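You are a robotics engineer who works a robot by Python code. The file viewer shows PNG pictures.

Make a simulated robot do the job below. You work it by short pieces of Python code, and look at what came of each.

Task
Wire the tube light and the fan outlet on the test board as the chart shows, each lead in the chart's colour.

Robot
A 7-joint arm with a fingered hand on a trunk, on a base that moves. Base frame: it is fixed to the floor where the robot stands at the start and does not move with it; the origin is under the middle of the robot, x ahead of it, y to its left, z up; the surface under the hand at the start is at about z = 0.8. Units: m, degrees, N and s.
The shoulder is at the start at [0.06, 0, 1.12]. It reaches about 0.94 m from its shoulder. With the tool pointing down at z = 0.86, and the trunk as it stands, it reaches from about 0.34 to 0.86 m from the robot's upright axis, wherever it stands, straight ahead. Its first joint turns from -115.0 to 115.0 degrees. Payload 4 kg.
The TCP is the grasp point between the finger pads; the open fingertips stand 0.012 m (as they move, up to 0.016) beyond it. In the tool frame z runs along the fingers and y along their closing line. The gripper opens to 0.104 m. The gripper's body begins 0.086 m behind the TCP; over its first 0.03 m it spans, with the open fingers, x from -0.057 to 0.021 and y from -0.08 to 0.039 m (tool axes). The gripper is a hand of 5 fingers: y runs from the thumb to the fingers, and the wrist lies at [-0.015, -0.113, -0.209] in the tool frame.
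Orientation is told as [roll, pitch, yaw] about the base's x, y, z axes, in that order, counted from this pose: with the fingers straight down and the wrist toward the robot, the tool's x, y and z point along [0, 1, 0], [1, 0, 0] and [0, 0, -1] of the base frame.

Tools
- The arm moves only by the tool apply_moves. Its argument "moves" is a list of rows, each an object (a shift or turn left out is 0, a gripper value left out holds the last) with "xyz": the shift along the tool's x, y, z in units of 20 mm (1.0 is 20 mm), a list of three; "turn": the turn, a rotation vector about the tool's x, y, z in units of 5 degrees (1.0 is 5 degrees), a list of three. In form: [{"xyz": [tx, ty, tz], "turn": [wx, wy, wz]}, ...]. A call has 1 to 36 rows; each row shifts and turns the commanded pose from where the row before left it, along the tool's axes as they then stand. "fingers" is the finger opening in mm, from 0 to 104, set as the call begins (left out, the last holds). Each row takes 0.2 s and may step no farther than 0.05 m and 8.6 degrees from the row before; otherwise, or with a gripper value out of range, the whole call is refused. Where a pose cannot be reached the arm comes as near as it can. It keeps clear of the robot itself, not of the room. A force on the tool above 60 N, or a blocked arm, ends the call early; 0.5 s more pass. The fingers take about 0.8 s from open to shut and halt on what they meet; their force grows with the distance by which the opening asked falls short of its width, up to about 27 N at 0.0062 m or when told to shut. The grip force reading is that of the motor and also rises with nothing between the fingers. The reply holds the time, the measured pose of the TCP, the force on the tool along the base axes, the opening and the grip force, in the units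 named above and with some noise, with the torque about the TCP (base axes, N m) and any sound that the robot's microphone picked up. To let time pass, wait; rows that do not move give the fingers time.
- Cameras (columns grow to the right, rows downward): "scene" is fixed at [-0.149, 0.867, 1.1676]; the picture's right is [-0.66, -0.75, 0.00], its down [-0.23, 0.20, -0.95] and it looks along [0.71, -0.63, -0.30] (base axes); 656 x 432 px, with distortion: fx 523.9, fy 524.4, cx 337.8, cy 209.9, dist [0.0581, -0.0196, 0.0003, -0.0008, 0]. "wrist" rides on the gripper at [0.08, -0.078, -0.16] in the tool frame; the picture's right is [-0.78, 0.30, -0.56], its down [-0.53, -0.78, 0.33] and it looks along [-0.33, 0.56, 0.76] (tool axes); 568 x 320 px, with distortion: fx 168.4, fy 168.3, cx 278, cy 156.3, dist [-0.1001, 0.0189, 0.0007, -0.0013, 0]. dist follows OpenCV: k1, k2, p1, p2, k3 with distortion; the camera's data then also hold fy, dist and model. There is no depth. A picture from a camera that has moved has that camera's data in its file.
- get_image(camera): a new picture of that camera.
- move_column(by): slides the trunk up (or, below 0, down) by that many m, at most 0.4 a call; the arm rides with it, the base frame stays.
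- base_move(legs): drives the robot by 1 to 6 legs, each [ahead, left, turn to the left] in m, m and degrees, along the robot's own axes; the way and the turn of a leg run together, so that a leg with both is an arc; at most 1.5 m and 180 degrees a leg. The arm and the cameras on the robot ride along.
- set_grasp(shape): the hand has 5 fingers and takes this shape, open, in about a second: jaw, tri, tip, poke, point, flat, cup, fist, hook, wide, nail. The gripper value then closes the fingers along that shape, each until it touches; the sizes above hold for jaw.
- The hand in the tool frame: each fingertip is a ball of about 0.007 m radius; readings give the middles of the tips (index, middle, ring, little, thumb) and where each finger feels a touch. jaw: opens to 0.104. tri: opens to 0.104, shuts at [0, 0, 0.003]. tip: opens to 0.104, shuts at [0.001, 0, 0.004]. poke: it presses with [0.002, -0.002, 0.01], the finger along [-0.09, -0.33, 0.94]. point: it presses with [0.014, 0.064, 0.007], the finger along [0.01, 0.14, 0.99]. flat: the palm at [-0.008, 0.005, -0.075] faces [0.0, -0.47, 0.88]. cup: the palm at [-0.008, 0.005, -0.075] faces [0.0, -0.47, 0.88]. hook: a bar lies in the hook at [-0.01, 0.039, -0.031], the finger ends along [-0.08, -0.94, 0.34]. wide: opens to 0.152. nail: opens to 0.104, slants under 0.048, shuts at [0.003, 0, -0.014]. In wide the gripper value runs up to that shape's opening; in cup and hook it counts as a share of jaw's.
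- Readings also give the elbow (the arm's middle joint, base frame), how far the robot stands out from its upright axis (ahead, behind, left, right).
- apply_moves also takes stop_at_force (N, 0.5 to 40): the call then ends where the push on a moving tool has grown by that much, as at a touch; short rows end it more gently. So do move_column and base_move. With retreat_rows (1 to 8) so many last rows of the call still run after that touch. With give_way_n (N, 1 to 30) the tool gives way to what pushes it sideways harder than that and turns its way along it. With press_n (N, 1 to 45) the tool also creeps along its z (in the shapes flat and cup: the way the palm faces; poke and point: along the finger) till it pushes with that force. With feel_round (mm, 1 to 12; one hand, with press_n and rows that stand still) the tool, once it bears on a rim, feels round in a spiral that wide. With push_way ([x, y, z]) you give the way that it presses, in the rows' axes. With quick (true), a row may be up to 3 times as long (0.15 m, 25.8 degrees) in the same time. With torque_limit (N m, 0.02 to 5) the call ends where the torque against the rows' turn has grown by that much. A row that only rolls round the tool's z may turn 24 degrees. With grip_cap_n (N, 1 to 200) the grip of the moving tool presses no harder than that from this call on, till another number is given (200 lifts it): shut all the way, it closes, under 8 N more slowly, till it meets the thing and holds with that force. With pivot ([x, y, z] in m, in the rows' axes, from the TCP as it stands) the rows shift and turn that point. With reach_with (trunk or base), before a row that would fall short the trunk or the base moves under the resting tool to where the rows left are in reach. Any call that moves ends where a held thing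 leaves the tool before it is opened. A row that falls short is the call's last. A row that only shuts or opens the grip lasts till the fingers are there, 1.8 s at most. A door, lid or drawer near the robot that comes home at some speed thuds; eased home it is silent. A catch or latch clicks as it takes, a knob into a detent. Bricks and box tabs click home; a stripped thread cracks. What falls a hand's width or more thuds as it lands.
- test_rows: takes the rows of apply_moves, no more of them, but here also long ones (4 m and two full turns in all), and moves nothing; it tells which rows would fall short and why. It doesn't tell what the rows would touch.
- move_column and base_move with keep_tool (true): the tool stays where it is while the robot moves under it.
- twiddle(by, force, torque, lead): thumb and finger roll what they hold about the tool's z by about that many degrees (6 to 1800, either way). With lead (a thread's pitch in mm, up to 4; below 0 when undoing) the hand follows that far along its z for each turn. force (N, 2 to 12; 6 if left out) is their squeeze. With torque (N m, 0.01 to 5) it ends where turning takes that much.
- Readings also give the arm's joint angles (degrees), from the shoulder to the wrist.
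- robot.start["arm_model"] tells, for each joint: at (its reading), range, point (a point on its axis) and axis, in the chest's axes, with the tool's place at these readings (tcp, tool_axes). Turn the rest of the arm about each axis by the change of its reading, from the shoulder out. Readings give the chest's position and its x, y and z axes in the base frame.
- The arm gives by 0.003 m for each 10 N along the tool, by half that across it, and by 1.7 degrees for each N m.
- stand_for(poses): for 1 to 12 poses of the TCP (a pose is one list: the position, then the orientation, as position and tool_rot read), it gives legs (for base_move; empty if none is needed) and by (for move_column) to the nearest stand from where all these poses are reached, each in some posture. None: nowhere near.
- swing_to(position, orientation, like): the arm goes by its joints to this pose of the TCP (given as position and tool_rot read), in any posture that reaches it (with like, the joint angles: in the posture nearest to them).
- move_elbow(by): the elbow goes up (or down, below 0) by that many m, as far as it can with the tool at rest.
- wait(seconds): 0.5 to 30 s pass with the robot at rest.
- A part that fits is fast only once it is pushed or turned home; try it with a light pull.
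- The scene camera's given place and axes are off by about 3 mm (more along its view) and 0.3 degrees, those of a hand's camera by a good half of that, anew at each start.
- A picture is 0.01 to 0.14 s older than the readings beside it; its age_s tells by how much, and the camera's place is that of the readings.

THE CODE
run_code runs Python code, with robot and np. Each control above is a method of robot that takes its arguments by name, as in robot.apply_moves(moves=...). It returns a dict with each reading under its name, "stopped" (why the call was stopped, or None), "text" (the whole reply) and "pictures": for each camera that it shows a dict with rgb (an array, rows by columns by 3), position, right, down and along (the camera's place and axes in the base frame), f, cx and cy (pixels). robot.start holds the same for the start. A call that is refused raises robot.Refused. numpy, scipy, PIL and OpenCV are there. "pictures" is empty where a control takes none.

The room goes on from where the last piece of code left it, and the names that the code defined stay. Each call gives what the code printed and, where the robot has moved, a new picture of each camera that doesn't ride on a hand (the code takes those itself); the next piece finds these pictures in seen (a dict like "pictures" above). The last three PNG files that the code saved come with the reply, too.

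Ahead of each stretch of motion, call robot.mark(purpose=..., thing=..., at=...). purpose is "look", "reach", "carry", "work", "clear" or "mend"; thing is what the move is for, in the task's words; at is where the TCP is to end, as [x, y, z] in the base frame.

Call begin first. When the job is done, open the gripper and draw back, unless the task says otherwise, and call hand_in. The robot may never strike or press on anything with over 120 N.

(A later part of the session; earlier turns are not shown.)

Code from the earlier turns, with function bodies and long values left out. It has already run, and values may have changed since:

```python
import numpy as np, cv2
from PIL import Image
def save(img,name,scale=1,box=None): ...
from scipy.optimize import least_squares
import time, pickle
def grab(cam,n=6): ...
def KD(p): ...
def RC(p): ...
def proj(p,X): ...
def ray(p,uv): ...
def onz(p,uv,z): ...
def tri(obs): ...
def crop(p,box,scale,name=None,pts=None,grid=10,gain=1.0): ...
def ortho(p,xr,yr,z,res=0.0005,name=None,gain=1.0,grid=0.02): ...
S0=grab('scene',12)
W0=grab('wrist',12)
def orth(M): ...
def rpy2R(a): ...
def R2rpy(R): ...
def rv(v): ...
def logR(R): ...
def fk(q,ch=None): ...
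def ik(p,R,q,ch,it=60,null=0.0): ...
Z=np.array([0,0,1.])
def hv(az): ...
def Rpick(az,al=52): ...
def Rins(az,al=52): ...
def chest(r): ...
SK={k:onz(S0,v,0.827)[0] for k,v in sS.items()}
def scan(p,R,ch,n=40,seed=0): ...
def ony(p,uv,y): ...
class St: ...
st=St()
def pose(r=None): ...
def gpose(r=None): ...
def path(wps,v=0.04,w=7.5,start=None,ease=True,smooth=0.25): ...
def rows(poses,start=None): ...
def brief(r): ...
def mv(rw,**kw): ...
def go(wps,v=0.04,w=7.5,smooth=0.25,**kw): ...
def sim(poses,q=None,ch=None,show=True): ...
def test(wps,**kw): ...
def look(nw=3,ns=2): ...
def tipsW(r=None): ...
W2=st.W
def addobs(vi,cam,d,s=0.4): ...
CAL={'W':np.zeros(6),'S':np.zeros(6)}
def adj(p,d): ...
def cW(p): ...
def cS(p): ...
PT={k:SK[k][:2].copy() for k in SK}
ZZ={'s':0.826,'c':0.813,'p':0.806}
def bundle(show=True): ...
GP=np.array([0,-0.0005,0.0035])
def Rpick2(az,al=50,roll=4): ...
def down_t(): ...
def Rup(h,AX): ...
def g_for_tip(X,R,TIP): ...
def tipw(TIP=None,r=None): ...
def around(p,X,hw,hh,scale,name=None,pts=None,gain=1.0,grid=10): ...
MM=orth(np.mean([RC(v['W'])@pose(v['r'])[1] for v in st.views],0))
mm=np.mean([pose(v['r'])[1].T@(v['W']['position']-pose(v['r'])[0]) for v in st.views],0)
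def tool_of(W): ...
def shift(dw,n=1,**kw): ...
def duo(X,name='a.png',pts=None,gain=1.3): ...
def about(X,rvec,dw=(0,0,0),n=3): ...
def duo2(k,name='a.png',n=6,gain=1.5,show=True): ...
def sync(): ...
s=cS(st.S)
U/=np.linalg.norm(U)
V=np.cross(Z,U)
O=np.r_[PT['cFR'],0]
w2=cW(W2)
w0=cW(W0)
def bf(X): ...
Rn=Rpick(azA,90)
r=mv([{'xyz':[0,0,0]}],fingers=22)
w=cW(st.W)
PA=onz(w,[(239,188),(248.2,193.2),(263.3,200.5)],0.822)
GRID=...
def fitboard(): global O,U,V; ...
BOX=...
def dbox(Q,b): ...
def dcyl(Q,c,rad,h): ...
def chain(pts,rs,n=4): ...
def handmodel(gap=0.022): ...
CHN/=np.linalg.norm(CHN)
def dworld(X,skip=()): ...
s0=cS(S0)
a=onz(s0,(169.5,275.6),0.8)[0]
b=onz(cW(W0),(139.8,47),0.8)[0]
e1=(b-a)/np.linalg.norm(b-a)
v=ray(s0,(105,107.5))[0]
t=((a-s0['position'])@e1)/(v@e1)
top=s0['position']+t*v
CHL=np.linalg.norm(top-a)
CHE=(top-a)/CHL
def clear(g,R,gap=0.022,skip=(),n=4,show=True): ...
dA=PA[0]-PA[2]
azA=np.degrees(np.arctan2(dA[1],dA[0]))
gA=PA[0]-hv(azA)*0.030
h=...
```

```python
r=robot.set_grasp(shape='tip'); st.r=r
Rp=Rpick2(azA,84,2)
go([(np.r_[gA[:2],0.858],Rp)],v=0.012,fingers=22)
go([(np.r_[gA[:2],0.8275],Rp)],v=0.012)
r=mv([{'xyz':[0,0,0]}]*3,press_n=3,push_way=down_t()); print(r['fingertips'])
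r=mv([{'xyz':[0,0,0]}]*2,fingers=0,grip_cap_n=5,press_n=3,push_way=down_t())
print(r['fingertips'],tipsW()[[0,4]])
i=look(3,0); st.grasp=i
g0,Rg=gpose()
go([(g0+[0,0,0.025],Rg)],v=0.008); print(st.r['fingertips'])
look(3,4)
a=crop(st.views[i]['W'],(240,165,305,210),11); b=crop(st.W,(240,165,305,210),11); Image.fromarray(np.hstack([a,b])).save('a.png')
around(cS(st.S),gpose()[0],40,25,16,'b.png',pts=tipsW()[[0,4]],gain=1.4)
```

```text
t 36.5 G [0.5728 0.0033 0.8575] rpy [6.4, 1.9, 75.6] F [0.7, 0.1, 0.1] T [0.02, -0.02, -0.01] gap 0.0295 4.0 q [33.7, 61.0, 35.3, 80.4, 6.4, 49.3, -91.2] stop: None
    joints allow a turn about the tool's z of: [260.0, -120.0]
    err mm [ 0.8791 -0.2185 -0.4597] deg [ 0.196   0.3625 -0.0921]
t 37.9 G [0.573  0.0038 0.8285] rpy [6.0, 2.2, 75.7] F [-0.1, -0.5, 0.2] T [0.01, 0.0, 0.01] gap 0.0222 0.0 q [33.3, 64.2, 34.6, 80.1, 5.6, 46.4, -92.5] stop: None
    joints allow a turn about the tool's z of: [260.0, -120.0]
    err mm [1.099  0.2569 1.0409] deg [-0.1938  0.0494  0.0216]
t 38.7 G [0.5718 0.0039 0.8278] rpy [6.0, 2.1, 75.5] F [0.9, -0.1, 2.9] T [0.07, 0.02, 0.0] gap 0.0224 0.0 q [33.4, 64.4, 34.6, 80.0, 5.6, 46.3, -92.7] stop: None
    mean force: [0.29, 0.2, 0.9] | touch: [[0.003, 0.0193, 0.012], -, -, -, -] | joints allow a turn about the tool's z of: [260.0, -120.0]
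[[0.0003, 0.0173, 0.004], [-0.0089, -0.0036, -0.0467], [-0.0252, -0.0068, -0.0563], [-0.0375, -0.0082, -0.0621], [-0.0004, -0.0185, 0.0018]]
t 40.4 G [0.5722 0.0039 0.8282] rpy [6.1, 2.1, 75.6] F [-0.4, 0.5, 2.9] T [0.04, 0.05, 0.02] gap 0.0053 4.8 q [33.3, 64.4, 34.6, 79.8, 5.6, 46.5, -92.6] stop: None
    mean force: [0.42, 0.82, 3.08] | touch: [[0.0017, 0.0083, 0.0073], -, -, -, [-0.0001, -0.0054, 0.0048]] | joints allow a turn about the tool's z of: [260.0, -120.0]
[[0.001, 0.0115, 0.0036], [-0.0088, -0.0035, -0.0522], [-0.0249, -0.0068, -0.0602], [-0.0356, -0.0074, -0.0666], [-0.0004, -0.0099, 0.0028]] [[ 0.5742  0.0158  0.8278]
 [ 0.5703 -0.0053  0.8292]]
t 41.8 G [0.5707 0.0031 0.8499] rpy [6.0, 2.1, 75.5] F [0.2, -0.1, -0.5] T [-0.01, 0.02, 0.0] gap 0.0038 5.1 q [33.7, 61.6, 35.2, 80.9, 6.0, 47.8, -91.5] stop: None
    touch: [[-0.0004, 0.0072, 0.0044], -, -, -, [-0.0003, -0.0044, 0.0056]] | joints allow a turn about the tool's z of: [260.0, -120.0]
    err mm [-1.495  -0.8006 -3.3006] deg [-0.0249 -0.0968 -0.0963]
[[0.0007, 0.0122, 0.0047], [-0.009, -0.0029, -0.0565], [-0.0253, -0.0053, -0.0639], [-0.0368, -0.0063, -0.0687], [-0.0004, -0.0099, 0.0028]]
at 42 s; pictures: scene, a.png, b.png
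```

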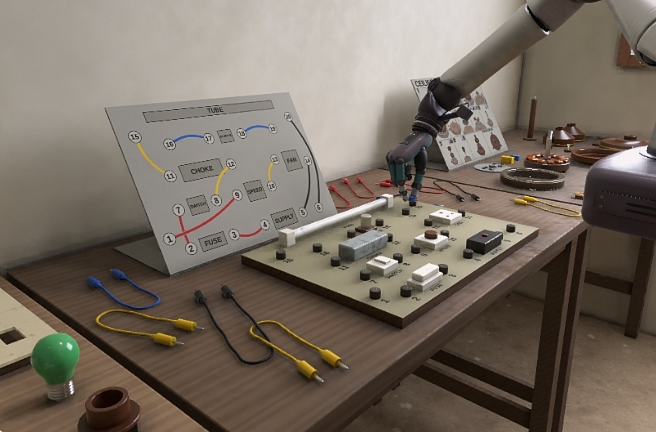

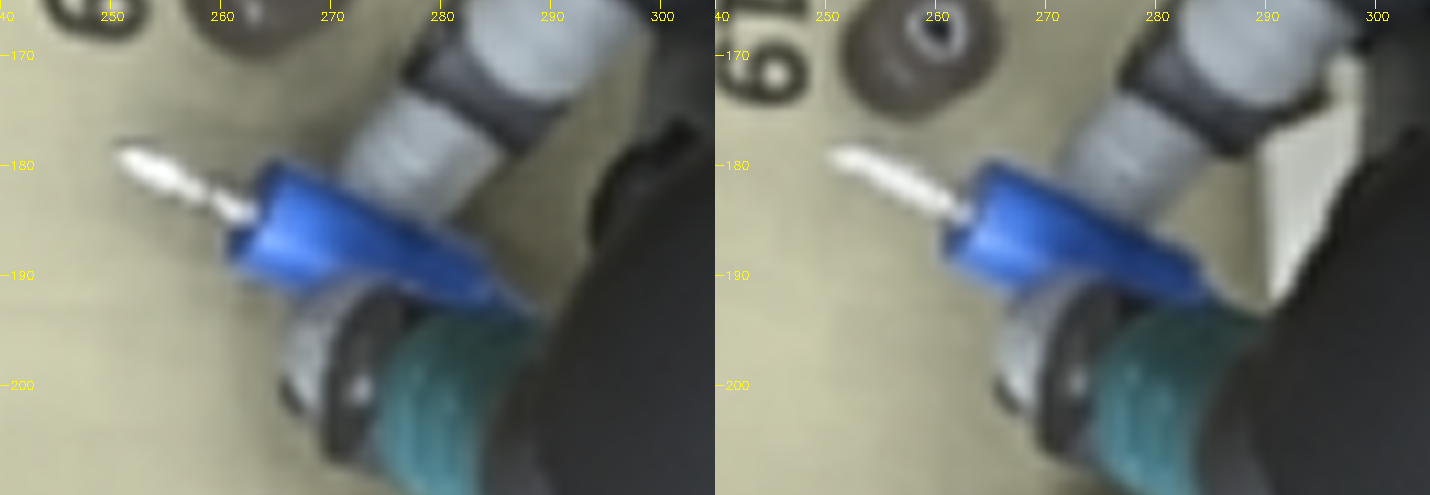

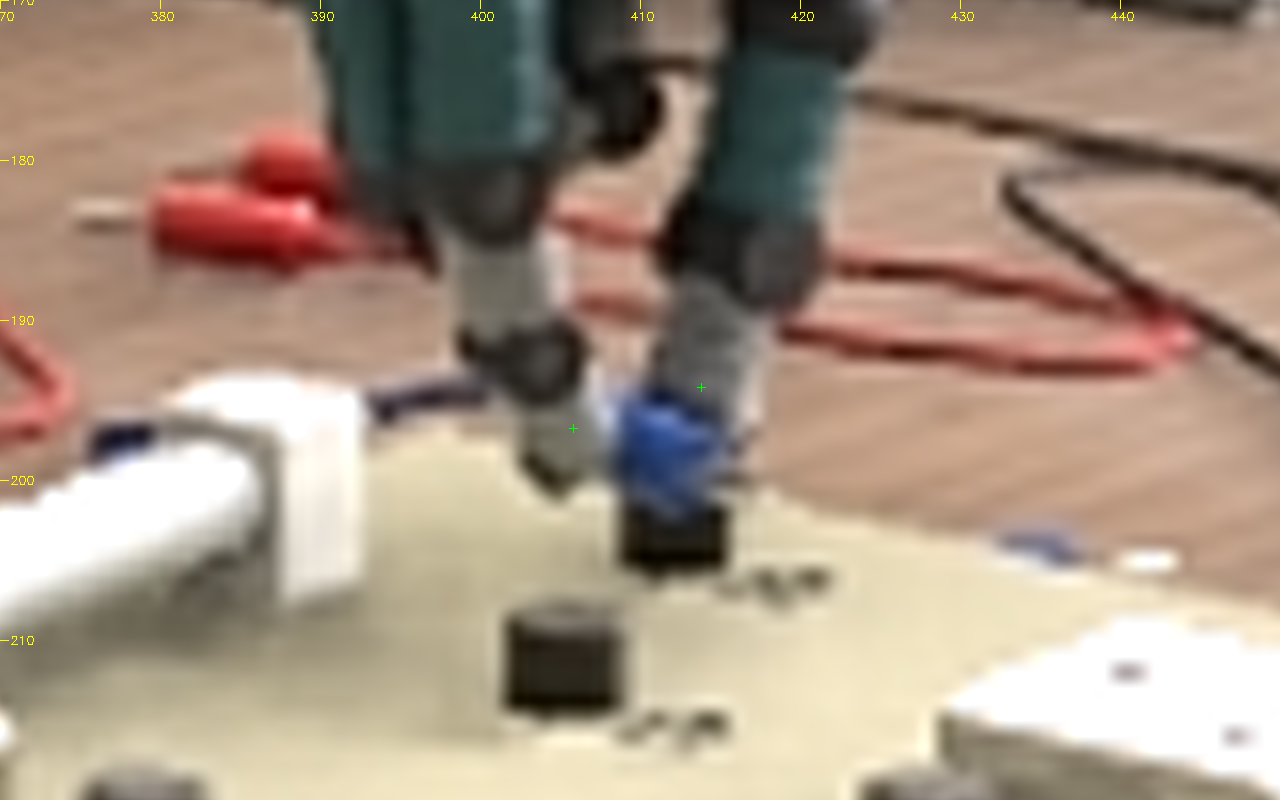

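```python
from scipy.spatial import ConvexHull
from scipy.ndimage import gaussian_filter, map_coordinates
TH=np.linspace(0,2*np.pi,40,endpoint=False)
def circ(c,a,rad):
    a=np.array(a,float); a/=np.linalg.norm(a); e=np.cross(a,[0.3,0.9,0.31]); e/=np.linalg.norm(e); f=np.cross(a,e)
    return np.array(c)+rad*(np.cos(TH)[:,None]*e+np.sin(TH)[:,None]*f)
def sdf_hull(uv,G):
    eq=ConvexHull(uv).equations; return (G@eq[:,:2].T+eq[:,2]).max(1)
from scipy.special import erf
def soft(d,s=0.6): return 0.5-0.5*erf(d/(s*1.4142))
def fitsock(c,k,rad=0.0078,h=0.012,free=False,X=None):
    X=SK[k] if X is None else X; P=np.r_[circ(X,Z,rad),circ(X-Z*h,Z,rad)]
    if ((P-c['position'])@c['along']).min()<0.03: return None
    cc=(X-c['position'])@RC(c).T
    if np.hypot(cc[0],cc[1])>1.9*cc[2]: return None
    uv=proj(c,P); lo=np.floor(uv.min(0)-5).astype(int); hi=np.ceil(uv.max(0)+5).astype(int)
    H,Wd=c['rgb'].shape[:2]
    if lo.min()<0 or hi[0]>=Wd or hi[1]>=H: return None
    gx,gy=np.meshgrid(np.arange(lo[0],hi[0]),np.arange(lo[1],hi[1])); G=np.stack([gx.ravel(),gy.ravel()],1).astype(float)
    I=c['rgb'][lo[1]:hi[1],lo[0]:hi[0]].mean(2).ravel(); x=np.zeros(3); m=uv.mean(0); eq=ConvexHull(uv).equations
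    sd=lambda x:((G-x[:2])@eq[:,:2].T+eq[:,2]).max(1)-x[2]
    for it in range(3):
        d=sd(x); sel=np.abs(d)<2.2; ang=np.arctan2(G[:,1]-m[1]-x[1],G[:,0]-m[0]-x[0])[sel]
        Bs=np.stack([np.ones_like(ang)]+[f(j*ang) for j in (1,2,3) for f in (np.cos,np.sin)],1)
        def f(x,ret=False):
            a=soft(sd(x)[sel])[:,None]; A=np.hstack([a*Bs[:,:5],(1-a)*Bs]); co=np.linalg.lstsq(A,I[sel],rcond=None)[0]
            if ret: return co[0],co[5],np.std(A@co-I[sel])
            return A@co-I[sel]
        x=least_squares(f,x,loss='soft_l1',f_scale=6,diff_step=None,x_scale=1,max_nfev=20).x
    fg,bg,e=f(x,True); dist=np.linalg.norm(X-c['position'])
    return dict(uv=proj(c,X)[0]+x[:2],d=x[:2],dr=x[2],fg=fg,bg=bg,e=e,dist=dist)
def socks(c,ks=None,show=True):
    out={}
    for k in ks or GRID:
        if k in st.plugged: continue
        try: o=fitsock(c,k)
        except Exception as ex: o=None
        if o and o['bg']-o['fg']>55 and o['e']/(o['bg']-o['fg'])<0.085 and abs(o['dr'])<0.7 and np.abs(o['d']).max()<3.5: out[k]=o
    if show: print({k:(tuple(np.round(o['d'],1).tolist()),round(o['dr'],1),round(o['dist'],2)) for k,o in out.items()})
    return out
t0=time.time(); DET={}
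for vi,v in enumerate(st.views):
    print(vi,end=' '); DET[vi]=socks(cW(v['W']))
print('S',end=' '); DS=socks(cS(S0)); print(time.time()-t0)
```

```text
0 {5: ((-0.0, -0.2), np.float64(0.3), np.float64(0.51)), 6: ((0.0, -0.2), np.float64(0.3), np.float64(0.49))}
1 {16: ((0.0, -0.3), np.float64(-0.0), np.float64(0.56))}
2 {16: ((0.1, -0.7), np.float64(-0.0), np.float64(0.53)), 19: ((0.4, -0.8), np.float64(0.2), np.float64(0.28)), 20: ((0.5, -0.7), np.float64(0.3), np.float64(0.24))}
3 {12: ((0.5, -1.0), np.float64(0.2), np.float64(0.4)), 19: ((0.9, -0.7), np.float64(0.3), np.float64(0.28)), 20: ((1.2, -0.4), np.float64(0.4), np.float64(0.24))}
4 {16: ((0.4, -0.4), np.float64(0.0), np.float64(0.53)), 19: ((0.3, -0.4), np.float64(0.2), np.float64(0.3))}
5 {12: ((-0.2, -0.8), np.float64(0.2), np.float64(0.4)), 19: ((-0.3, -0.5), np.float64(0.2), np.float64(0.28)), 20: ((-0.3, -0.4), np.float64(0.3), np.float64(0.24))}
6 {16: ((-0.1, -1.1), np.float64(0.0), np.float64(0.53)), 19: ((-0.3, -1.2), np.float64(0.2), np.float64(0.3))}
7 {}
8 {}
9 {}
10 {}
11 {}
12 {10: ((-0.5, -0.6), np.float64(0.3), np.float64(0.26)), 12: ((-0.2, -0.7), np.float64(0.3), np.float64(0.32)), 13: ((-0.5, -0.4), np.float64(0.4), np.float64(0.24)), 16: ((-0.3, -0.5), np.float64(0.1), np.float64(0.43)), 17: ((-0.3, -0.5), np.float64(0.2), np.float64(0.35)), 18: ((-0.3, -0.6), np.float64(0.2), np.float64(0.29)), 19: ((-0.5, -0.5), np.float64(0.3), np.float64(0.25))}
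13 {13: ((1.7, -0.8), np.float64(0.4), np.float64(0.2)), 16: ((1.2, -0.7), np.float64(0.1), np.float64(0.4)), 18: ((1.3, -0.7), np.float64(0.3), np.float64(0.25)), 19: ((1.4, -0.7), np.float64(0.4), np.float64(0.2))}
14 {13: ((-0.0, 0.3), np.float64(0.4), np.float64(0.22)), 16: ((0.1, -0.1), np.float64(0.1), np.float64(0.41)), 18: ((0.0, 0.1), np.float64(0.3), np.float64(0.27)), 19: ((-0.0, 0.4), np.float64(0.3), np.float64(0.22))}
S {6: ((-0.0, -0.1), np.float64(-0.0), np.float64(1.08))}
15.385103940963745
at 42 s; pictures: none, as the robot has not moved
```

```python
def socks(c,ks=None,show=True):
    out={}
    for k in ks or GRID:
        if k in st.plugged: continue
        try: o=fitsock(c,k,rad=0.008)
        except Exception as ex: o=None
        if o and o['bg']-o['fg']>45 and o['e']/(o['bg']-o['fg'])<0.16 and abs(o['dr']-0.05/o['dist'])<0.5 and np.abs(o['d']).max()<4: out[k]=o
    if show: print({k:tuple(np.round(o['d'],1).tolist()) for k,o in out.items()})
    return out
def register(W,det=None,show=True):
    c=cW(W); det=det if det is not None else socks(c,show=False)
    if len(det)<2: 
        if show: print('register: few sockets',list(det))
        if not det: return c
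    X=np.array([SK[k] for k in det]); uv=np.array([o['uv'] for o in det.values()]); sg=np.array([[np.hypot(0.2,0.06/o['dist'])] for o in det.values()])
    def f(x): return np.r_[((proj(adj(c,x),X)-uv)/sg).ravel(),x[:3]/np.radians(0.15),x[3:]/0.0009]
    s=least_squares(f,np.zeros(6),x_scale=0.001,loss='cauchy',f_scale=1.5); q=adj(c,s.x); q['x']=s.x
    e=proj(q,X)-uv; q['det']=det; q['res']=dict(zip(det,e))
    if show: print('reg n',len(det),'rot',np.round(np.degrees(s.x[:3]),2),'mm',np.round(s.x[3:]*1000,1),'med res',np.round(np.median(np.linalg.norm(e,axis=1)),2))
    return q
REG={}
for vi,v in enumerate(st.views):
    DET[vi]=socks(cW(v['W']),show=False); print(vi,end=' '); REG[vi]=register(v['W'],DET[vi])
print('S',end=' '); DS=socks(cS(S0))
for k in GRID:
    e=[(np.round(REG[vi]['res'][k],1).tolist()) for vi in REG if 'res' in REG[vi] and k in REG[vi]['res']]; print(k,e)
```

```text
0 reg n 10 rot [-0.11 -0.03 -0.02] mm [-0.4 -0.1  0.5] med res 0.06
1 reg n 10 rot [-0.08  0.03  0.01] mm [-0.1  0.2  0.6] med res 0.11
2 reg n 12 rot [-0.18  0.07 -0.01] mm [-0.5  0.5  0.8] med res 0.1
3 reg n 12 rot [-0.11  0.05 -0.01] mm [-0.4  0.3  1.5] med res 0.08
4 reg n 11 rot [-0.13  0.05 -0.16] mm [-0.3  0.6  0.7] med res 0.08
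5 reg n 11 rot [-0.15  0.08 -0.03] mm [0.3 0.3 0.4] med res 0.08
6 reg n 11 rot [-0.24  0.05 -0.02] mm [ 0.1  0.9 -0.1] med res 0.11
7 reg n 6 rot [-0.1   0.13 -0.02] mm [0.1 0.3 0.9] med res 0.15
8 reg n 4 rot [-0.03  0.03 -0.02] mm [-0.4 -0.8 -0.1] med res 0.19
9 reg n 2 rot [ 0.08  0.02 -0.02] mm [-0.7 -0.4 -0.3] med res 0.31
10 reg n 5 rot [-0.03  0.12 -0.03] mm [ 0.4 -0.5  1. ] med res 0.18
11 reg n 4 rot [-0.02  0.1  -0.02] mm [ 0.4 -0.5  1.1] med res 0.18
12 reg n 12 rot [-0.08  0.06 -0.06] mm [ 0.3  0.4 -0.1] med res 0.13
13 reg n 9 rot [-0.13 -0.03 -0.13] mm [-1.6  0.5 -0.2] med res 0.12
14 reg n 12 rot [ 0.    0.06 -0.09] mm [-0.3 -0.4  0.5] med res 0.13
S {1: (0.1, -0.1), 2: (0.0, -0.1), 6: (-0.0, -0.1), 9: (-0.0, -0.2), 13: (-0.0, -0.2), 15: (0.3, -0.3), 16: (0.3, -0.4), 18: (0.1, -0.3), 19: (0.1, -0.1), 20: (0.1, -0.2)}
1 [[0.1, 0.1], [0.1, -0.0], [0.0, 0.0], [0.0, 0.0], [-0.0, 0.0], [0.1, 0.0]]
2 []
3 [[0.1, -0.1], [-0.0, 0.1], [0.1, 0.0], [0.1, 0.1], [0.0, -0.1], [-0.0, -0.1], [-0.1, 0.1]]
4 [[-0.0, -0.1], [-0.1, 0.0], [-0.0, 0.1]]
5 [[0.1, -0.1]]
6 [[0.0, -0.2], [0.0, -0.1], [-0.1, 0.1], [-0.0, 0.2], [0.0, 0.1], [-0.0, 0.1], [-0.1, 0.2]]
7 [[-0.0, 2.2]]
8 [[0.1, 0.0], [0.0, 0.0], [0.1, -0.0], [-0.0, 0.0], [0.0, 0.0], [-0.1, -0.0], [-0.1, 0.2], [-0.0, 0.1], [-0.1, 0.2]]
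9 [[-0.0, -0.2], [-0.0, -0.2]]
10 [[-0.1, -0.1], [-0.1, 0.4], [-0.0, 0.0], [-0.1, 0.1], [-0.1, 0.3], [-0.0, 0.0], [-0.1, 0.3], [-0.2, 0.0], [-0.2, -0.1], [-0.4, 0.0], [-0.2, -0.0], [-0.2, -0.0], [0.1, -0.1], [-0.0, -0.0]]
11 []
12 [[0.0, 0.0], [-0.1, 0.1], [0.1, 0.1], [-0.0, 0.1], [0.0, 0.1], [-0.0, 0.1], [-0.0, 0.1], [0.1, 0.1], [0.1, 0.1], [0.2, -0.1], [0.1, 0.1], [0.1, 0.1], [-0.1, 0.1], [-0.2, 0.4], [-0.2, 0.2]]
13 [[0.0, 0.0], [-0.1, 0.3], [-0.0, 0.1], [0.0, -0.4], [-0.1, 0.2], [0.0, -0.2], [-0.0, 0.1], [0.1, -0.1], [-0.0, -0.2], [-0.1, -0.1]]
14 [[0.0, 0.0], [-0.1, -0.3], [-0.1, -0.4], [-0.0, -0.3], [0.0, -0.2]]
15 [[-0.0, -0.1], [-0.0, 0.0], [0.0, 0.1], [0.0, -0.1], [0.2, -0.1], [0.1, 0.0], [0.1, -0.1]]
16 [[0.0, -0.2], [0.1, -0.2], [0.1, -0.1], [0.0, -0.1], [0.1, -0.1], [0.1, -0.0], [0.1, 0.1], [0.0, -0.0], [0.1, 0.1]]
17 [[-0.0, -0.0], [0.1, 0.1], [0.1, -0.1], [0.1, -0.0]]
18 [[-0.0, 0.0], [-0.1, -0.1], [-0.1, 0.1], [-0.0, 0.0], [-0.0, 0.0], [-0.0, 0.1], [-0.0, 0.1], [0.0, 0.1], [0.1, -0.1], [0.1, 0.0]]
19 [[-0.1, 0.2], [0.0, -0.2], [-0.0, -0.1], [-0.0, -0.1], [0.1, -0.1], [0.1, -0.0], [0.1, 0.1], [0.1, 0.1], [0.0, -0.1], [0.0, -0.1], [0.0, -0.1]]
20 [[-0.0, 0.2], [-0.0, -0.2], [-0.1, -0.2], [0.0, -0.2], [0.0, -0.1], [0.1, -0.1], [0.1, 0.1], [0.1, -0.1], [0.1, -0.0], [0.1, -0.2]]
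at 42 s; pictures: none, as the robot has not moved
```

```python
CAL['W']=CAL['W']+np.mean([REG[i]['x'] for i in REG if len(REG[i].get('det',[]))>=5],0)
c=cS(S0); X=np.array([SK[k] for k in DS]); uv=np.array([o['uv'] for o in DS.values()])
s_=least_squares(lambda x:np.r_[((proj(adj(c,x),X)-uv)/0.1).ravel(),x[:3]/np.radians(0.1),x[3:]/0.002],np.zeros(6),x_scale=0.001); CAL['S']=CAL['S']+s_.x; print(np.round(s_.fun[:-6]*0.1,2))
def tool_reg(c):
    Q=rv(CAL['W'][:3]); M2=Q.T@MM; m2=mm+MM.T@CAL['W'][3:]
    R=RC(c).T@M2; return c['position']-R@m2,R
def lookr(nw=3,ns=3,show=True):
    i=look(nw,ns); st.c=register(st.W,show=show); st.views[i]['c']=st.c; st.s=cS(st.S) if ns else None
    p,R=tool_reg(st.c); st.g=p+R@GP; st.R=R; st.p=p
    if show: print('view',i,'G(reg)',st.g,np.round(R2rpy(R),1),'reading-reg',np.round((gpose()[0]-st.g)*1000,1))
    return i
for vi in (3,5,13,14):
    c=register(st.views[vi]['W'],show=False); p,R=tool_reg(c); print(vi,p+R@GP,gpose(st.views[vi]['r'])[0])
robot.mark(purpose='carry',thing='blue lead, first plug to socket 19',at=[0.557,0.035,0.838])
azs=95; Rs=Rpick2(azs,84,2)
go([(SK[19]+[0,0,0.019],Rs)],v=0.015,w=8)
lookr(4,4)
a=around(st.c,st.g,32,24,12,pts=[SK[19]]); b=around(st.s,st.g,24,18,16,gain=1.4); Image.fromarray(np.hstack([a,b])).save('a.png')
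```

```text
[-0.03 -0.08  0.03 -0.05 -0.05  0.04  0.07  0.04  0.1   0.02 -0.04  0.03 -0.06  0.09  0.02  0.05 -0.   -0.08 -0.03 -0.05]
3 [ 0.454  -0.1265  0.8092] [ 0.4541 -0.1273  0.8089]
5 [ 0.4531 -0.1258  0.8085] [ 0.4525 -0.1258  0.8091]
13 [0.5719 0.0037 0.8263] [0.5722 0.0039 0.8282]
14 [0.5707 0.0046 0.8487] [0.5707 0.0031 0.8499]
t 44.1 G [0.5568 0.0355 0.8472] rpy [6.1, 1.7, 5.6] F [0.2, -0.4, 1.0] T [-0.01, 0.02, -0.02] gap 0.004 4.6 q [25.0, 47.2, 28.2, 110.8, 35.9, -10.1, -51.9] stop: None
    touch: [[0.0, 0.0066, 0.0046], -, -, -, [0.0001, -0.0045, 0.0046]] | joints allow a turn about the tool's z of: [350.0, -200.0]
    err mm [-0.0707  0.8481  0.092 ] deg [ 0.1272 -0.2895  0.5968]
reg n 4 rot [ 0.03 -0.13  0.04] mm [-1.2 -0.4 -1. ] med res 0.04
view 15 G(reg) [0.5574 0.037  0.847 ] [6.1 1.8 5.6] reading-reg [-0.6 -1.5  0.2]
at 44 s; pictures: scene, a.png
```

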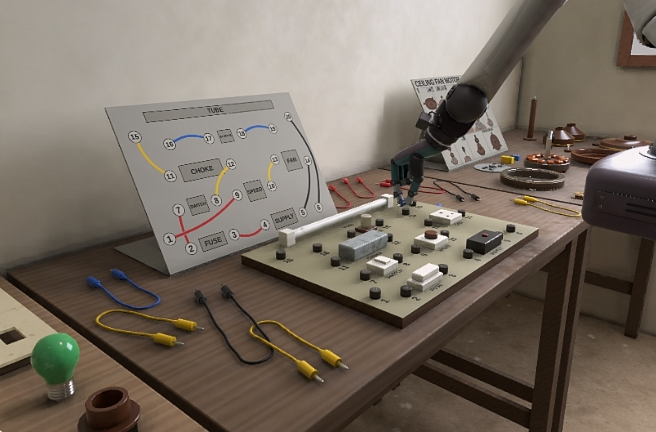

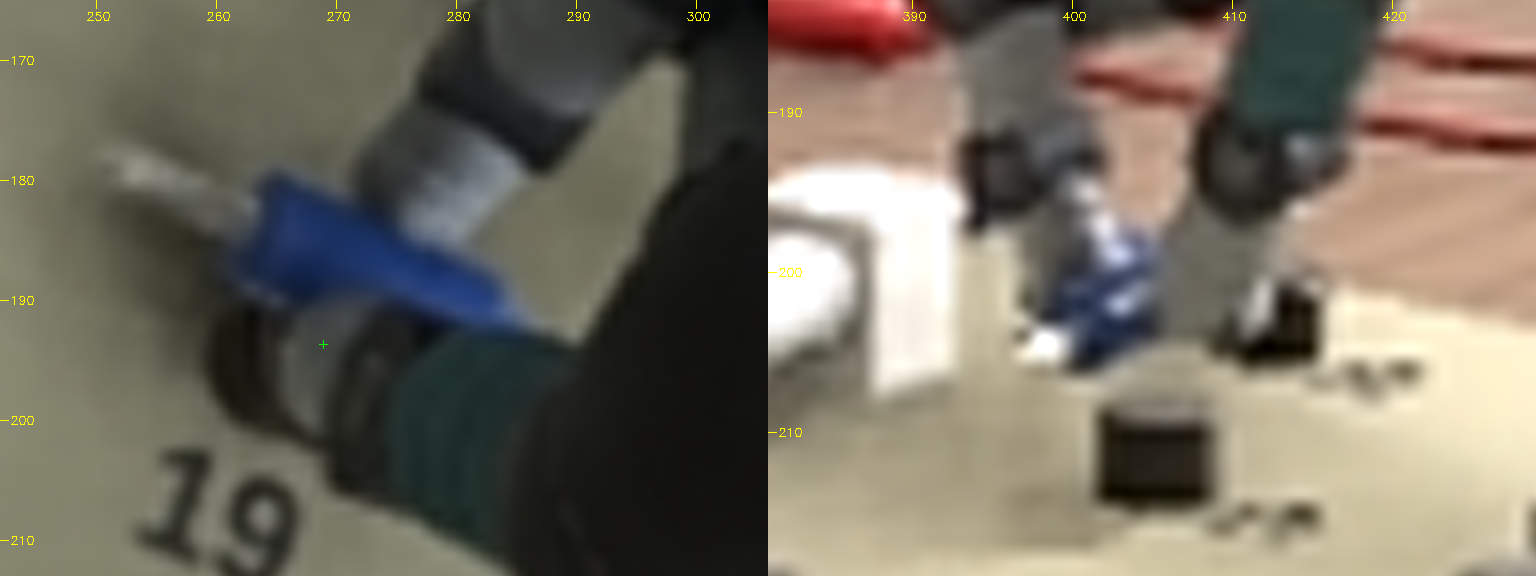

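```python
robot.mark(purpose='work',thing='blue plug, seat it deeper in the pinch on top of socket 19',at=[0.557,0.035,0.837])
z=[{'xyz':[0,0,0]}]*2
r=mv(shift([-0.0018,-0.002,-0.009],3)+z); print(r['fingertips'][0],r['fingertips'][4])
for j in range(2):
    r=mv(shift([0,0,-0.002],2)+z); print(r['fingertips'][0],r['fingertips'][4])
lookr(4,4)
a=around(st.c,st.g,32,24,12,pts=[SK[19]]); b=around(st.s,st.g,24,18,16,gain=1.4); Image.fromarray(np.hstack([a,b])).save('a.png')
```

```text
t 45.5 G [0.5568 0.033  0.8414] rpy [6.0, 1.8, 5.1] F [0.8, 0.0, 1.7] T [0.03, -0.02, 0.01] gap 0.0042 5.5 q [25.7, 48.8, 28.9, 110.8, 35.0, -11.7, -51.7] stop: None
    mean force: [0.2, 0.09, 1.07] | touch: [[0.0, 0.0071, 0.005], -, -, -, [0.0001, -0.0044, 0.0051]] | joints allow a turn about the tool's z of: [350.0, -200.0]
[0.0007, 0.0122, 0.0047] [-0.0009, -0.0093, 0.0028]
t 46.6 G [0.5557 0.0322 0.8383] rpy [6.0, 1.7, 5.1] F [0.2, -0.3, 4.8] T [-0.01, 0.02, -0.01] gap 0.004 4.4 q [25.7, 48.9, 28.9, 110.7, 34.8, -11.8, -51.6] stop: None
    mean force: [-0.11, 0.01, 5.07] | touch: [[0.0007, 0.0073, 0.0053], -, -, -, [0.0008, -0.0042, 0.0053]] | joints allow a turn about the tool's z of: [350.0, -200.0]
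[0.0007, 0.0122, 0.0047] [-0.0009, -0.0093, 0.0028]
t 47.7 G [0.5557 0.0324 0.8379] rpy [6.0, 1.6, 5.1] F [0.0, -0.5, 8.3] T [0.01, 0.02, 0.03] gap 0.0043 4.7 q [25.7, 49.1, 29.0, 110.7, 34.7, -12.0, -51.5] stop: None
    mean force: [-0.04, -0.3, 8.08] | touch: [[-0.0002, 0.0072, 0.005], -, -, -, [0.0013, -0.0037, 0.0042]] | joints allow a turn about the tool's z of: [350.0, -200.0]
[0.0009, 0.0118, 0.0041] [-0.0009, -0.0093, 0.0028]
reg n 4 rot [-0.02 -0.12 -0.06] mm [-0.9  0.3 -1.4] med res 0.04
view 16 G(reg) [0.5561 0.0353 0.8376] [6.  1.7 5.2] reading-reg [-0.4 -2.9  0.4]
at 48 s; pictures: scene, a.png
```

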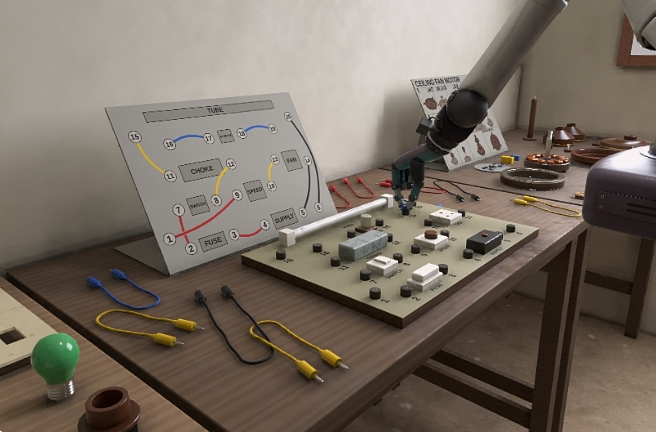

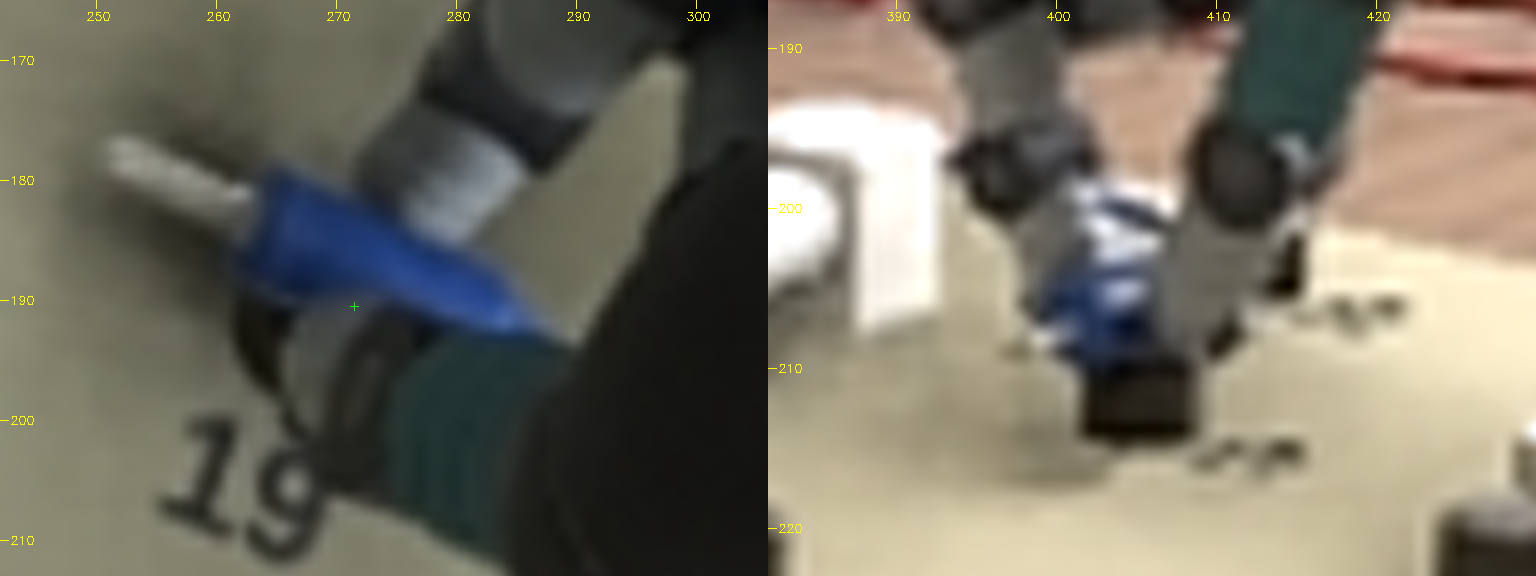

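```python
g0,Rg=gpose(); X=g0+Rg@np.array([0,0,0.0015])
r=mv(about(X,Rg[:,1]*np.radians(34)*np.sign((np.cross(Rg[:,1],hv(azs)))[2]),[0,0,-0.001],8)+z); print(r['fingertips'][0],r['fingertips'][4])
lookr(4,4)
a=around(st.c,st.g,32,24,12,pts=[SK[19]],gain=1.3); b=around(st.s,st.g,24,18,16,gain=1.4); Image.fromarray(np.hstack([a,b])).save('a.png')
```

```text
t 49.8 G [0.5564 0.0326 0.8369] rpy [39.8, 1.6, 5.3] F [0.7, 0.5, 6.6] T [-0.01, 0.02, 0.0] gap 0.0043 4.8 q [56.2, 72.6, 50.4, 102.5, 23.3, 8.5, -52.7] stop: None
    mean force: [0.29, 0.59, 7.52] | touch: [[-0.0004, 0.0065, 0.0047], -, -, -, [0.0011, -0.0049, 0.0062]] | joints allow a turn about the tool's z of: [210.0, -170.0]
[0.0005, 0.0112, 0.0039] [0.0016, -0.0098, 0.0043]
reg n 7 rot [-0.06 -0.01  0.01] mm [-0.3  0.3  0.2] med res 0.1
view 17 G(reg) [0.5566 0.0328 0.8364] [39.7  1.6  5.3] reading-reg [-0.2 -0.2  0.5]
at 50 s; pictures: scene, a.png
```

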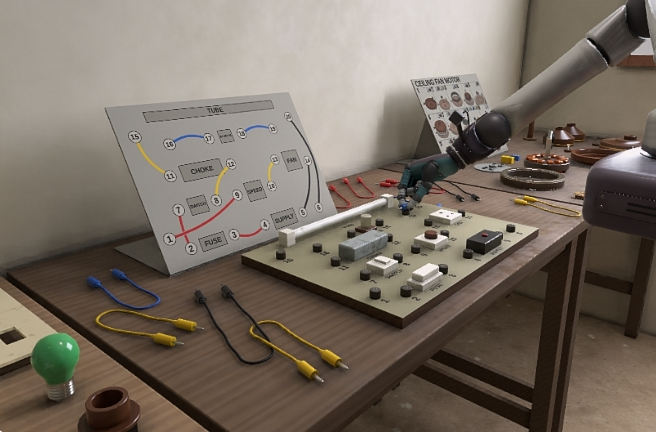

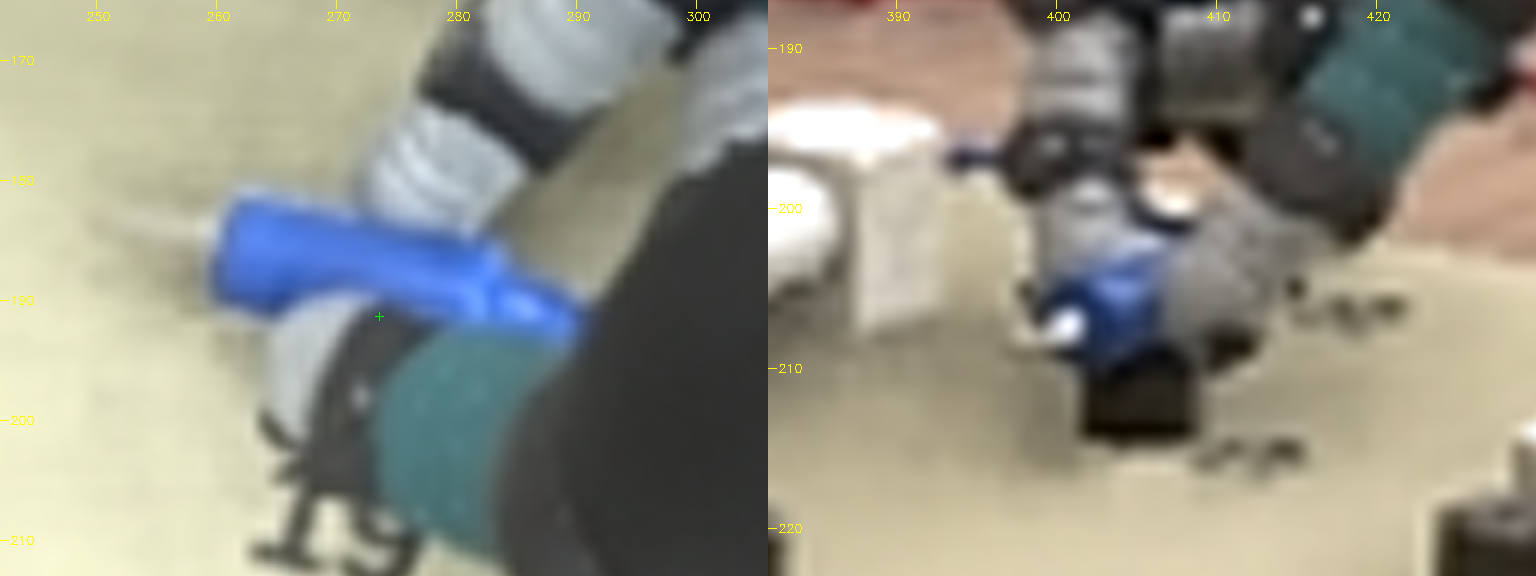

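```python
r=mv(shift([0,0,-0.001],1)+z,fingers=0,grip_cap_n=2); print(r['fingertips'][0],r['fingertips'][4])
lookr(4,4)
a=around(st.c,st.g,32,24,12,pts=[SK[19]],gain=1.3); b=around(st.s,st.g,24,18,16,gain=1.4); Image.fromarray(np.hstack([a,b])).save('a.png')
```

```text
t 51.0 G [0.5563 0.032  0.8357] rpy [39.8, 1.5, 5.1] F [1.4, 0.5, 4.4] T [-0.02, -0.02, 0.02] gap 0.0029 2.6 q [56.3, 73.0, 50.5, 102.5, 23.2, 8.4, -52.8] stop: None
    mean force: [0.72, 0.48, 4.87] | touch: [[0.001, 0.0067, 0.0051], -, -, -, [0.0001, -0.0054, 0.005]] | joints allow a turn about the tool's z of: [210.0, -170.0]
[0.0012, 0.0119, 0.0047] [0.0007, -0.0099, 0.004]
reg n 7 rot [-0.07  0.   -0.  ] mm [-0.2  0.4  0.1] med res 0.08
view 18 G(reg) [0.5566 0.0326 0.8344] [39.8  1.6  5.2] reading-reg [-0.3 -0.6  1.3]
at 51 s; pictures: scene, a.png
```

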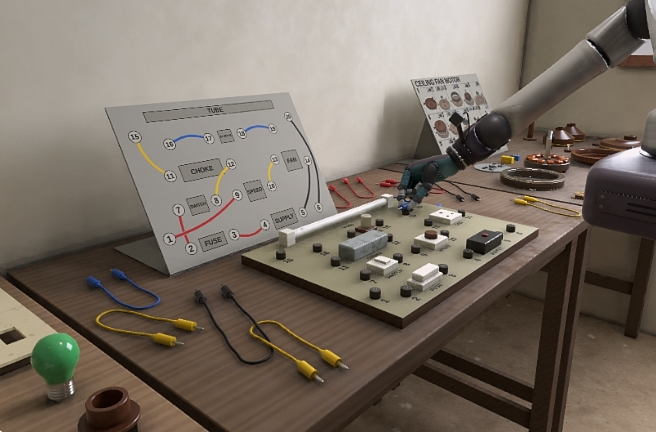

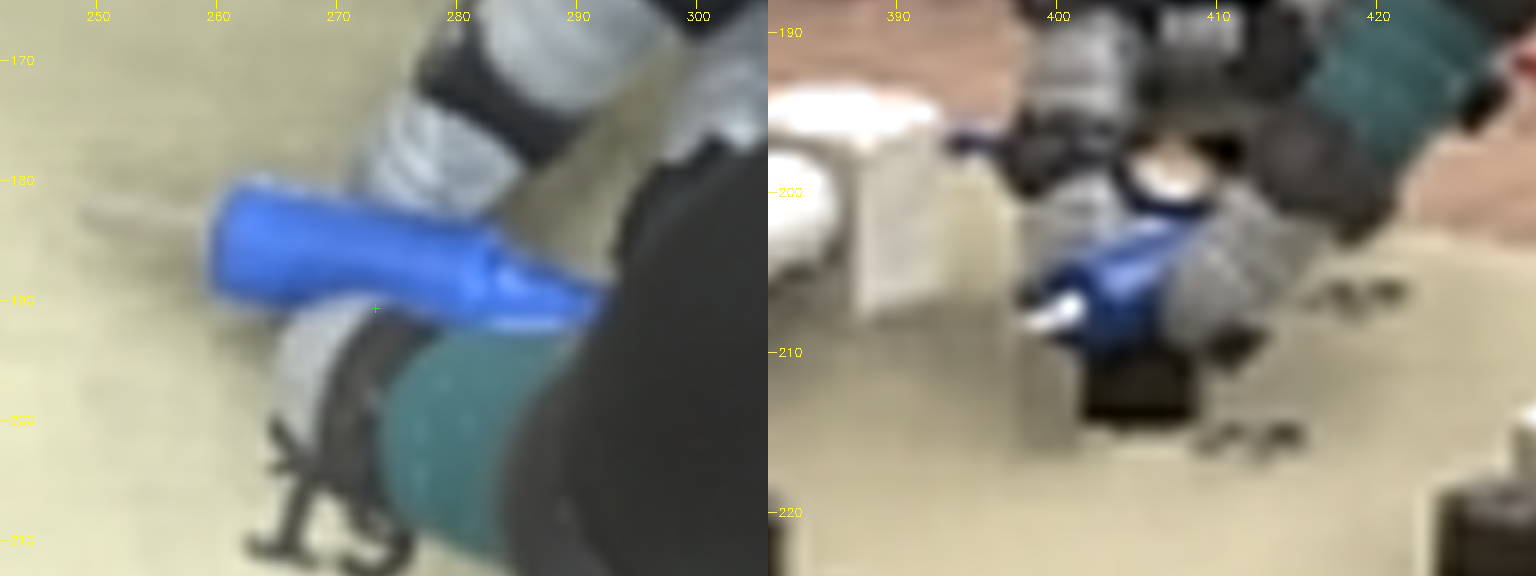

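```python
P=onz(st.c,[(248.3,182.3),(261.5,185.2),(282.3,188.4)],0.8341); Pt=(P-st.p)@st.R; print(P,Pt)
AX=(Pt[0]-Pt[2])/np.linalg.norm(Pt[0]-Pt[2]); TIP=Pt[0]; print(AX)
r=mv([{'xyz':[0,0,0]}]*2,fingers=0,grip_cap_n=12); print(r['fingertips'][0],r['fingertips'][4])
robot.mark(purpose='carry',thing='blue lead, first plug to socket 19',at=[0.554,0.035,0.868])
Ri=Rup(180,AX); gi=g_for_tip(SK[19]+[0,0,0.006],Ri,TIP); g0,Rg=gpose()
Rm=rv(logR(Ri@Rg.T)*0.55)@Rg
wps=[(g0+[0,0,0.015],Rg),(gi+[0,0,0.008],Rm),(gi+[0,0,0.004],Ri),(gi,Ri)]
sim(path(wps,v=0.012,w=8))
go(wps,v=0.012,w=8); print(st.r['fingertips'][0],st.r['fingertips'][4])
def duo2(k,name='a.png',n=5,gain=1.3,hs=(0,0.016,0.041)):
    lookr(n,n); X=SK[k]; L=[X+[0,0,h] for h in hs]
    a=around(st.c,X+[0,0,0.02],28,16,16,pts=L,gain=gain,grid=5); b=around(st.s,X+[0,0,0.02],12,16,16,pts=L,gain=gain+0.15,grid=5)
    Image.fromarray(np.hstack([a,b])).save(name)
duo2(19,hs=(0,0.006,0.022,0.047))
```

```text
[[0.554  0.0655 0.8341]
 [0.5561 0.0488 0.8341]
 [0.5608 0.0243 0.8341]] [[ 0.0252 -0.0001  0.0249]
 [ 0.0123  0.0005  0.0141]
 [-0.0068  0.0029 -0.0018]]
[ 0.7646 -0.0719  0.6405]
t 51.8 G [0.5559 0.0322 0.8354] rpy [40.0, 1.6, 5.1] F [1.2, 0.4, 4.5] T [0.0, 0.01, -0.01] gap 0.0038 12.2 q [56.3, 73.0, 50.5, 102.5, 23.1, 8.4, -52.8] stop: None
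    mean force: [0.55, 0.99, 4.09] | touch: [[0.0017, 0.0071, 0.0042], -, -, -, [-0.0013, -0.005, 0.0037]] | joints allow a turn about the tool's z of: [210.0, -170.0]
[0.0012, 0.0113, 0.004] [0.0003, -0.0092, 0.0033]
sim n 17 end [  67.   81.   62.  116.  -42.   -2. -111.    0.] min [  56.   71.   51.  103.  -42.   -2. -111.    0.] max [ 67.  81.  62. 116.  23.   9. -52.   0.]
t 55.7 G [0.5577 0.0316 0.8647] rpy [-49.9, -4.4, 90.2] F [0.2, 0.7, -0.5] T [0.0, 0.02, 0.0] gap 0.0039 12.3 q [67.1, 81.7, 62.5, 115.5, -40.0, -1.0, -113.5] stop: None
    touch: [[0.0015, 0.0077, 0.0038], -, -, -, [0.0011, -0.0042, 0.0034]] | joints allow a turn about the tool's z of: [50.0, -310.0]
    err mm [ 1.0913 -0.2948 -2.3558] deg [0.2758 0.1478 0.211 ]
[0.0014, 0.0123, 0.0046] [0.0012, -0.009, 0.0033]
reg n 5 rot [-0.01  0.05 -0.  ] mm [ 0.2 -0.3 -0.1] med res 0.11
view 19 G(reg) [0.5561 0.0328 0.8627] [-49.9  -4.4  90.3] reading-reg [ 1.6 -1.2  2. ]
at 56 s; pictures: scene, a.png
```

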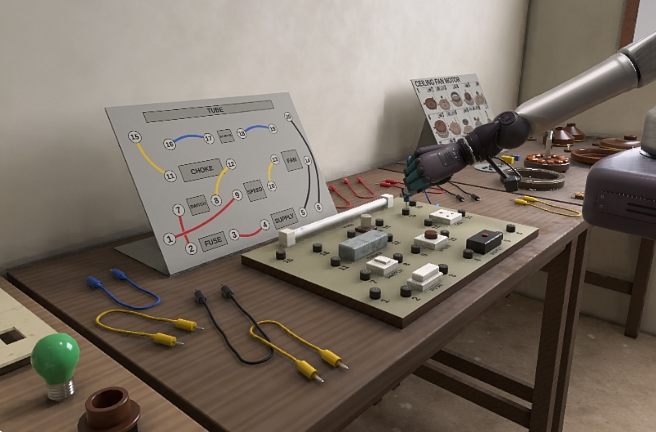

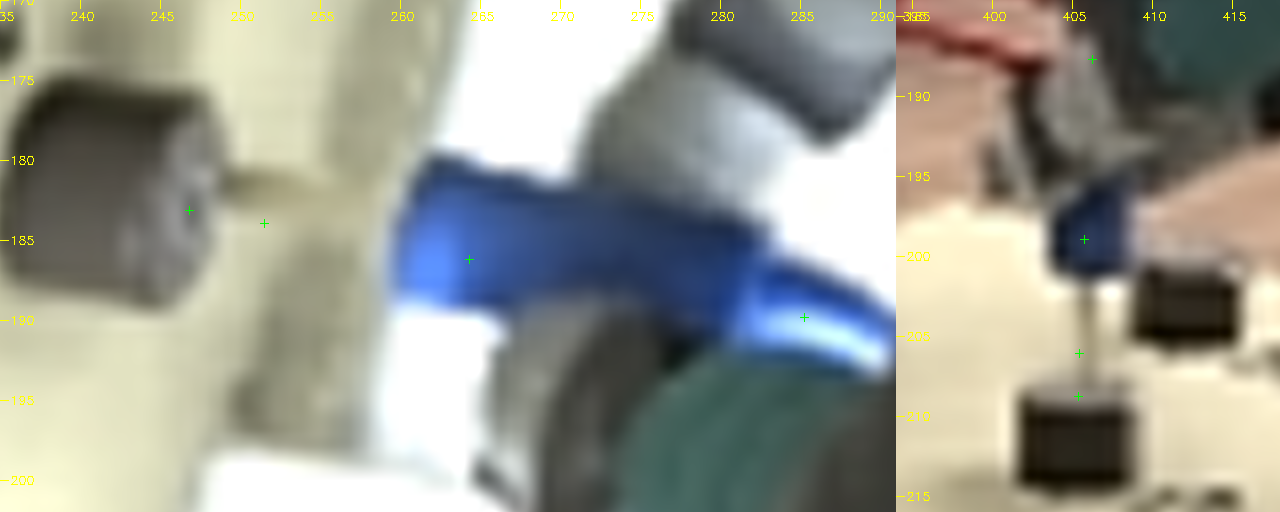

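```python
Xt,e=tri([(st.c,(248.4,181.2)),(st.s,(406.1,207.6))]); print('tip',(Xt-SK[19])*1000,e)
Xf,e=tri([(st.c,(261.4,184.3)),(st.s,(406.1,200.6))]); print('front',(Xf-SK[19])*1000,e)
d=SK[19]-Xt; d[2]=0
r=mv(shift(d,2)+z)
duo2(19,hs=(0,0.002,0.018,0.043))
```

```text
tip [-3.1671  1.1743  2.9327] [array([0.46, 0.19]), array([0.06, 0.27])]
front [-1.8918  0.82   18.6599] [array([0.17, 0.07]), array([0.02, 0.1 ])]
t 56.8 G [0.5592 0.0304 0.8658] rpy [-49.8, -4.5, 90.2] F [-0.2, 0.0, 0.5] T [-0.02, 0.03, 0.0] gap 0.0039 12.1 q [67.1, 81.9, 62.7, 115.0, -40.1, -0.5, -113.4] stop: None
    mean force: [0.37, 0.12, -0.29] | touch: [[0.0012, 0.0087, 0.0037], -, -, -, [0.001, -0.0039, 0.0031]] | joints allow a turn about the tool's z of: [50.0, -310.0]
reg n 4 rot [ 0.06 -0.02  0.03] mm [-0.9 -0.2 -1. ] med res 0.19
view 20 G(reg) [0.5587 0.0317 0.8629] [-49.9  -4.4  90.2] reading-reg [ 0.5 -1.3  2.9]
at 57 s; pictures: scene, a.png
```

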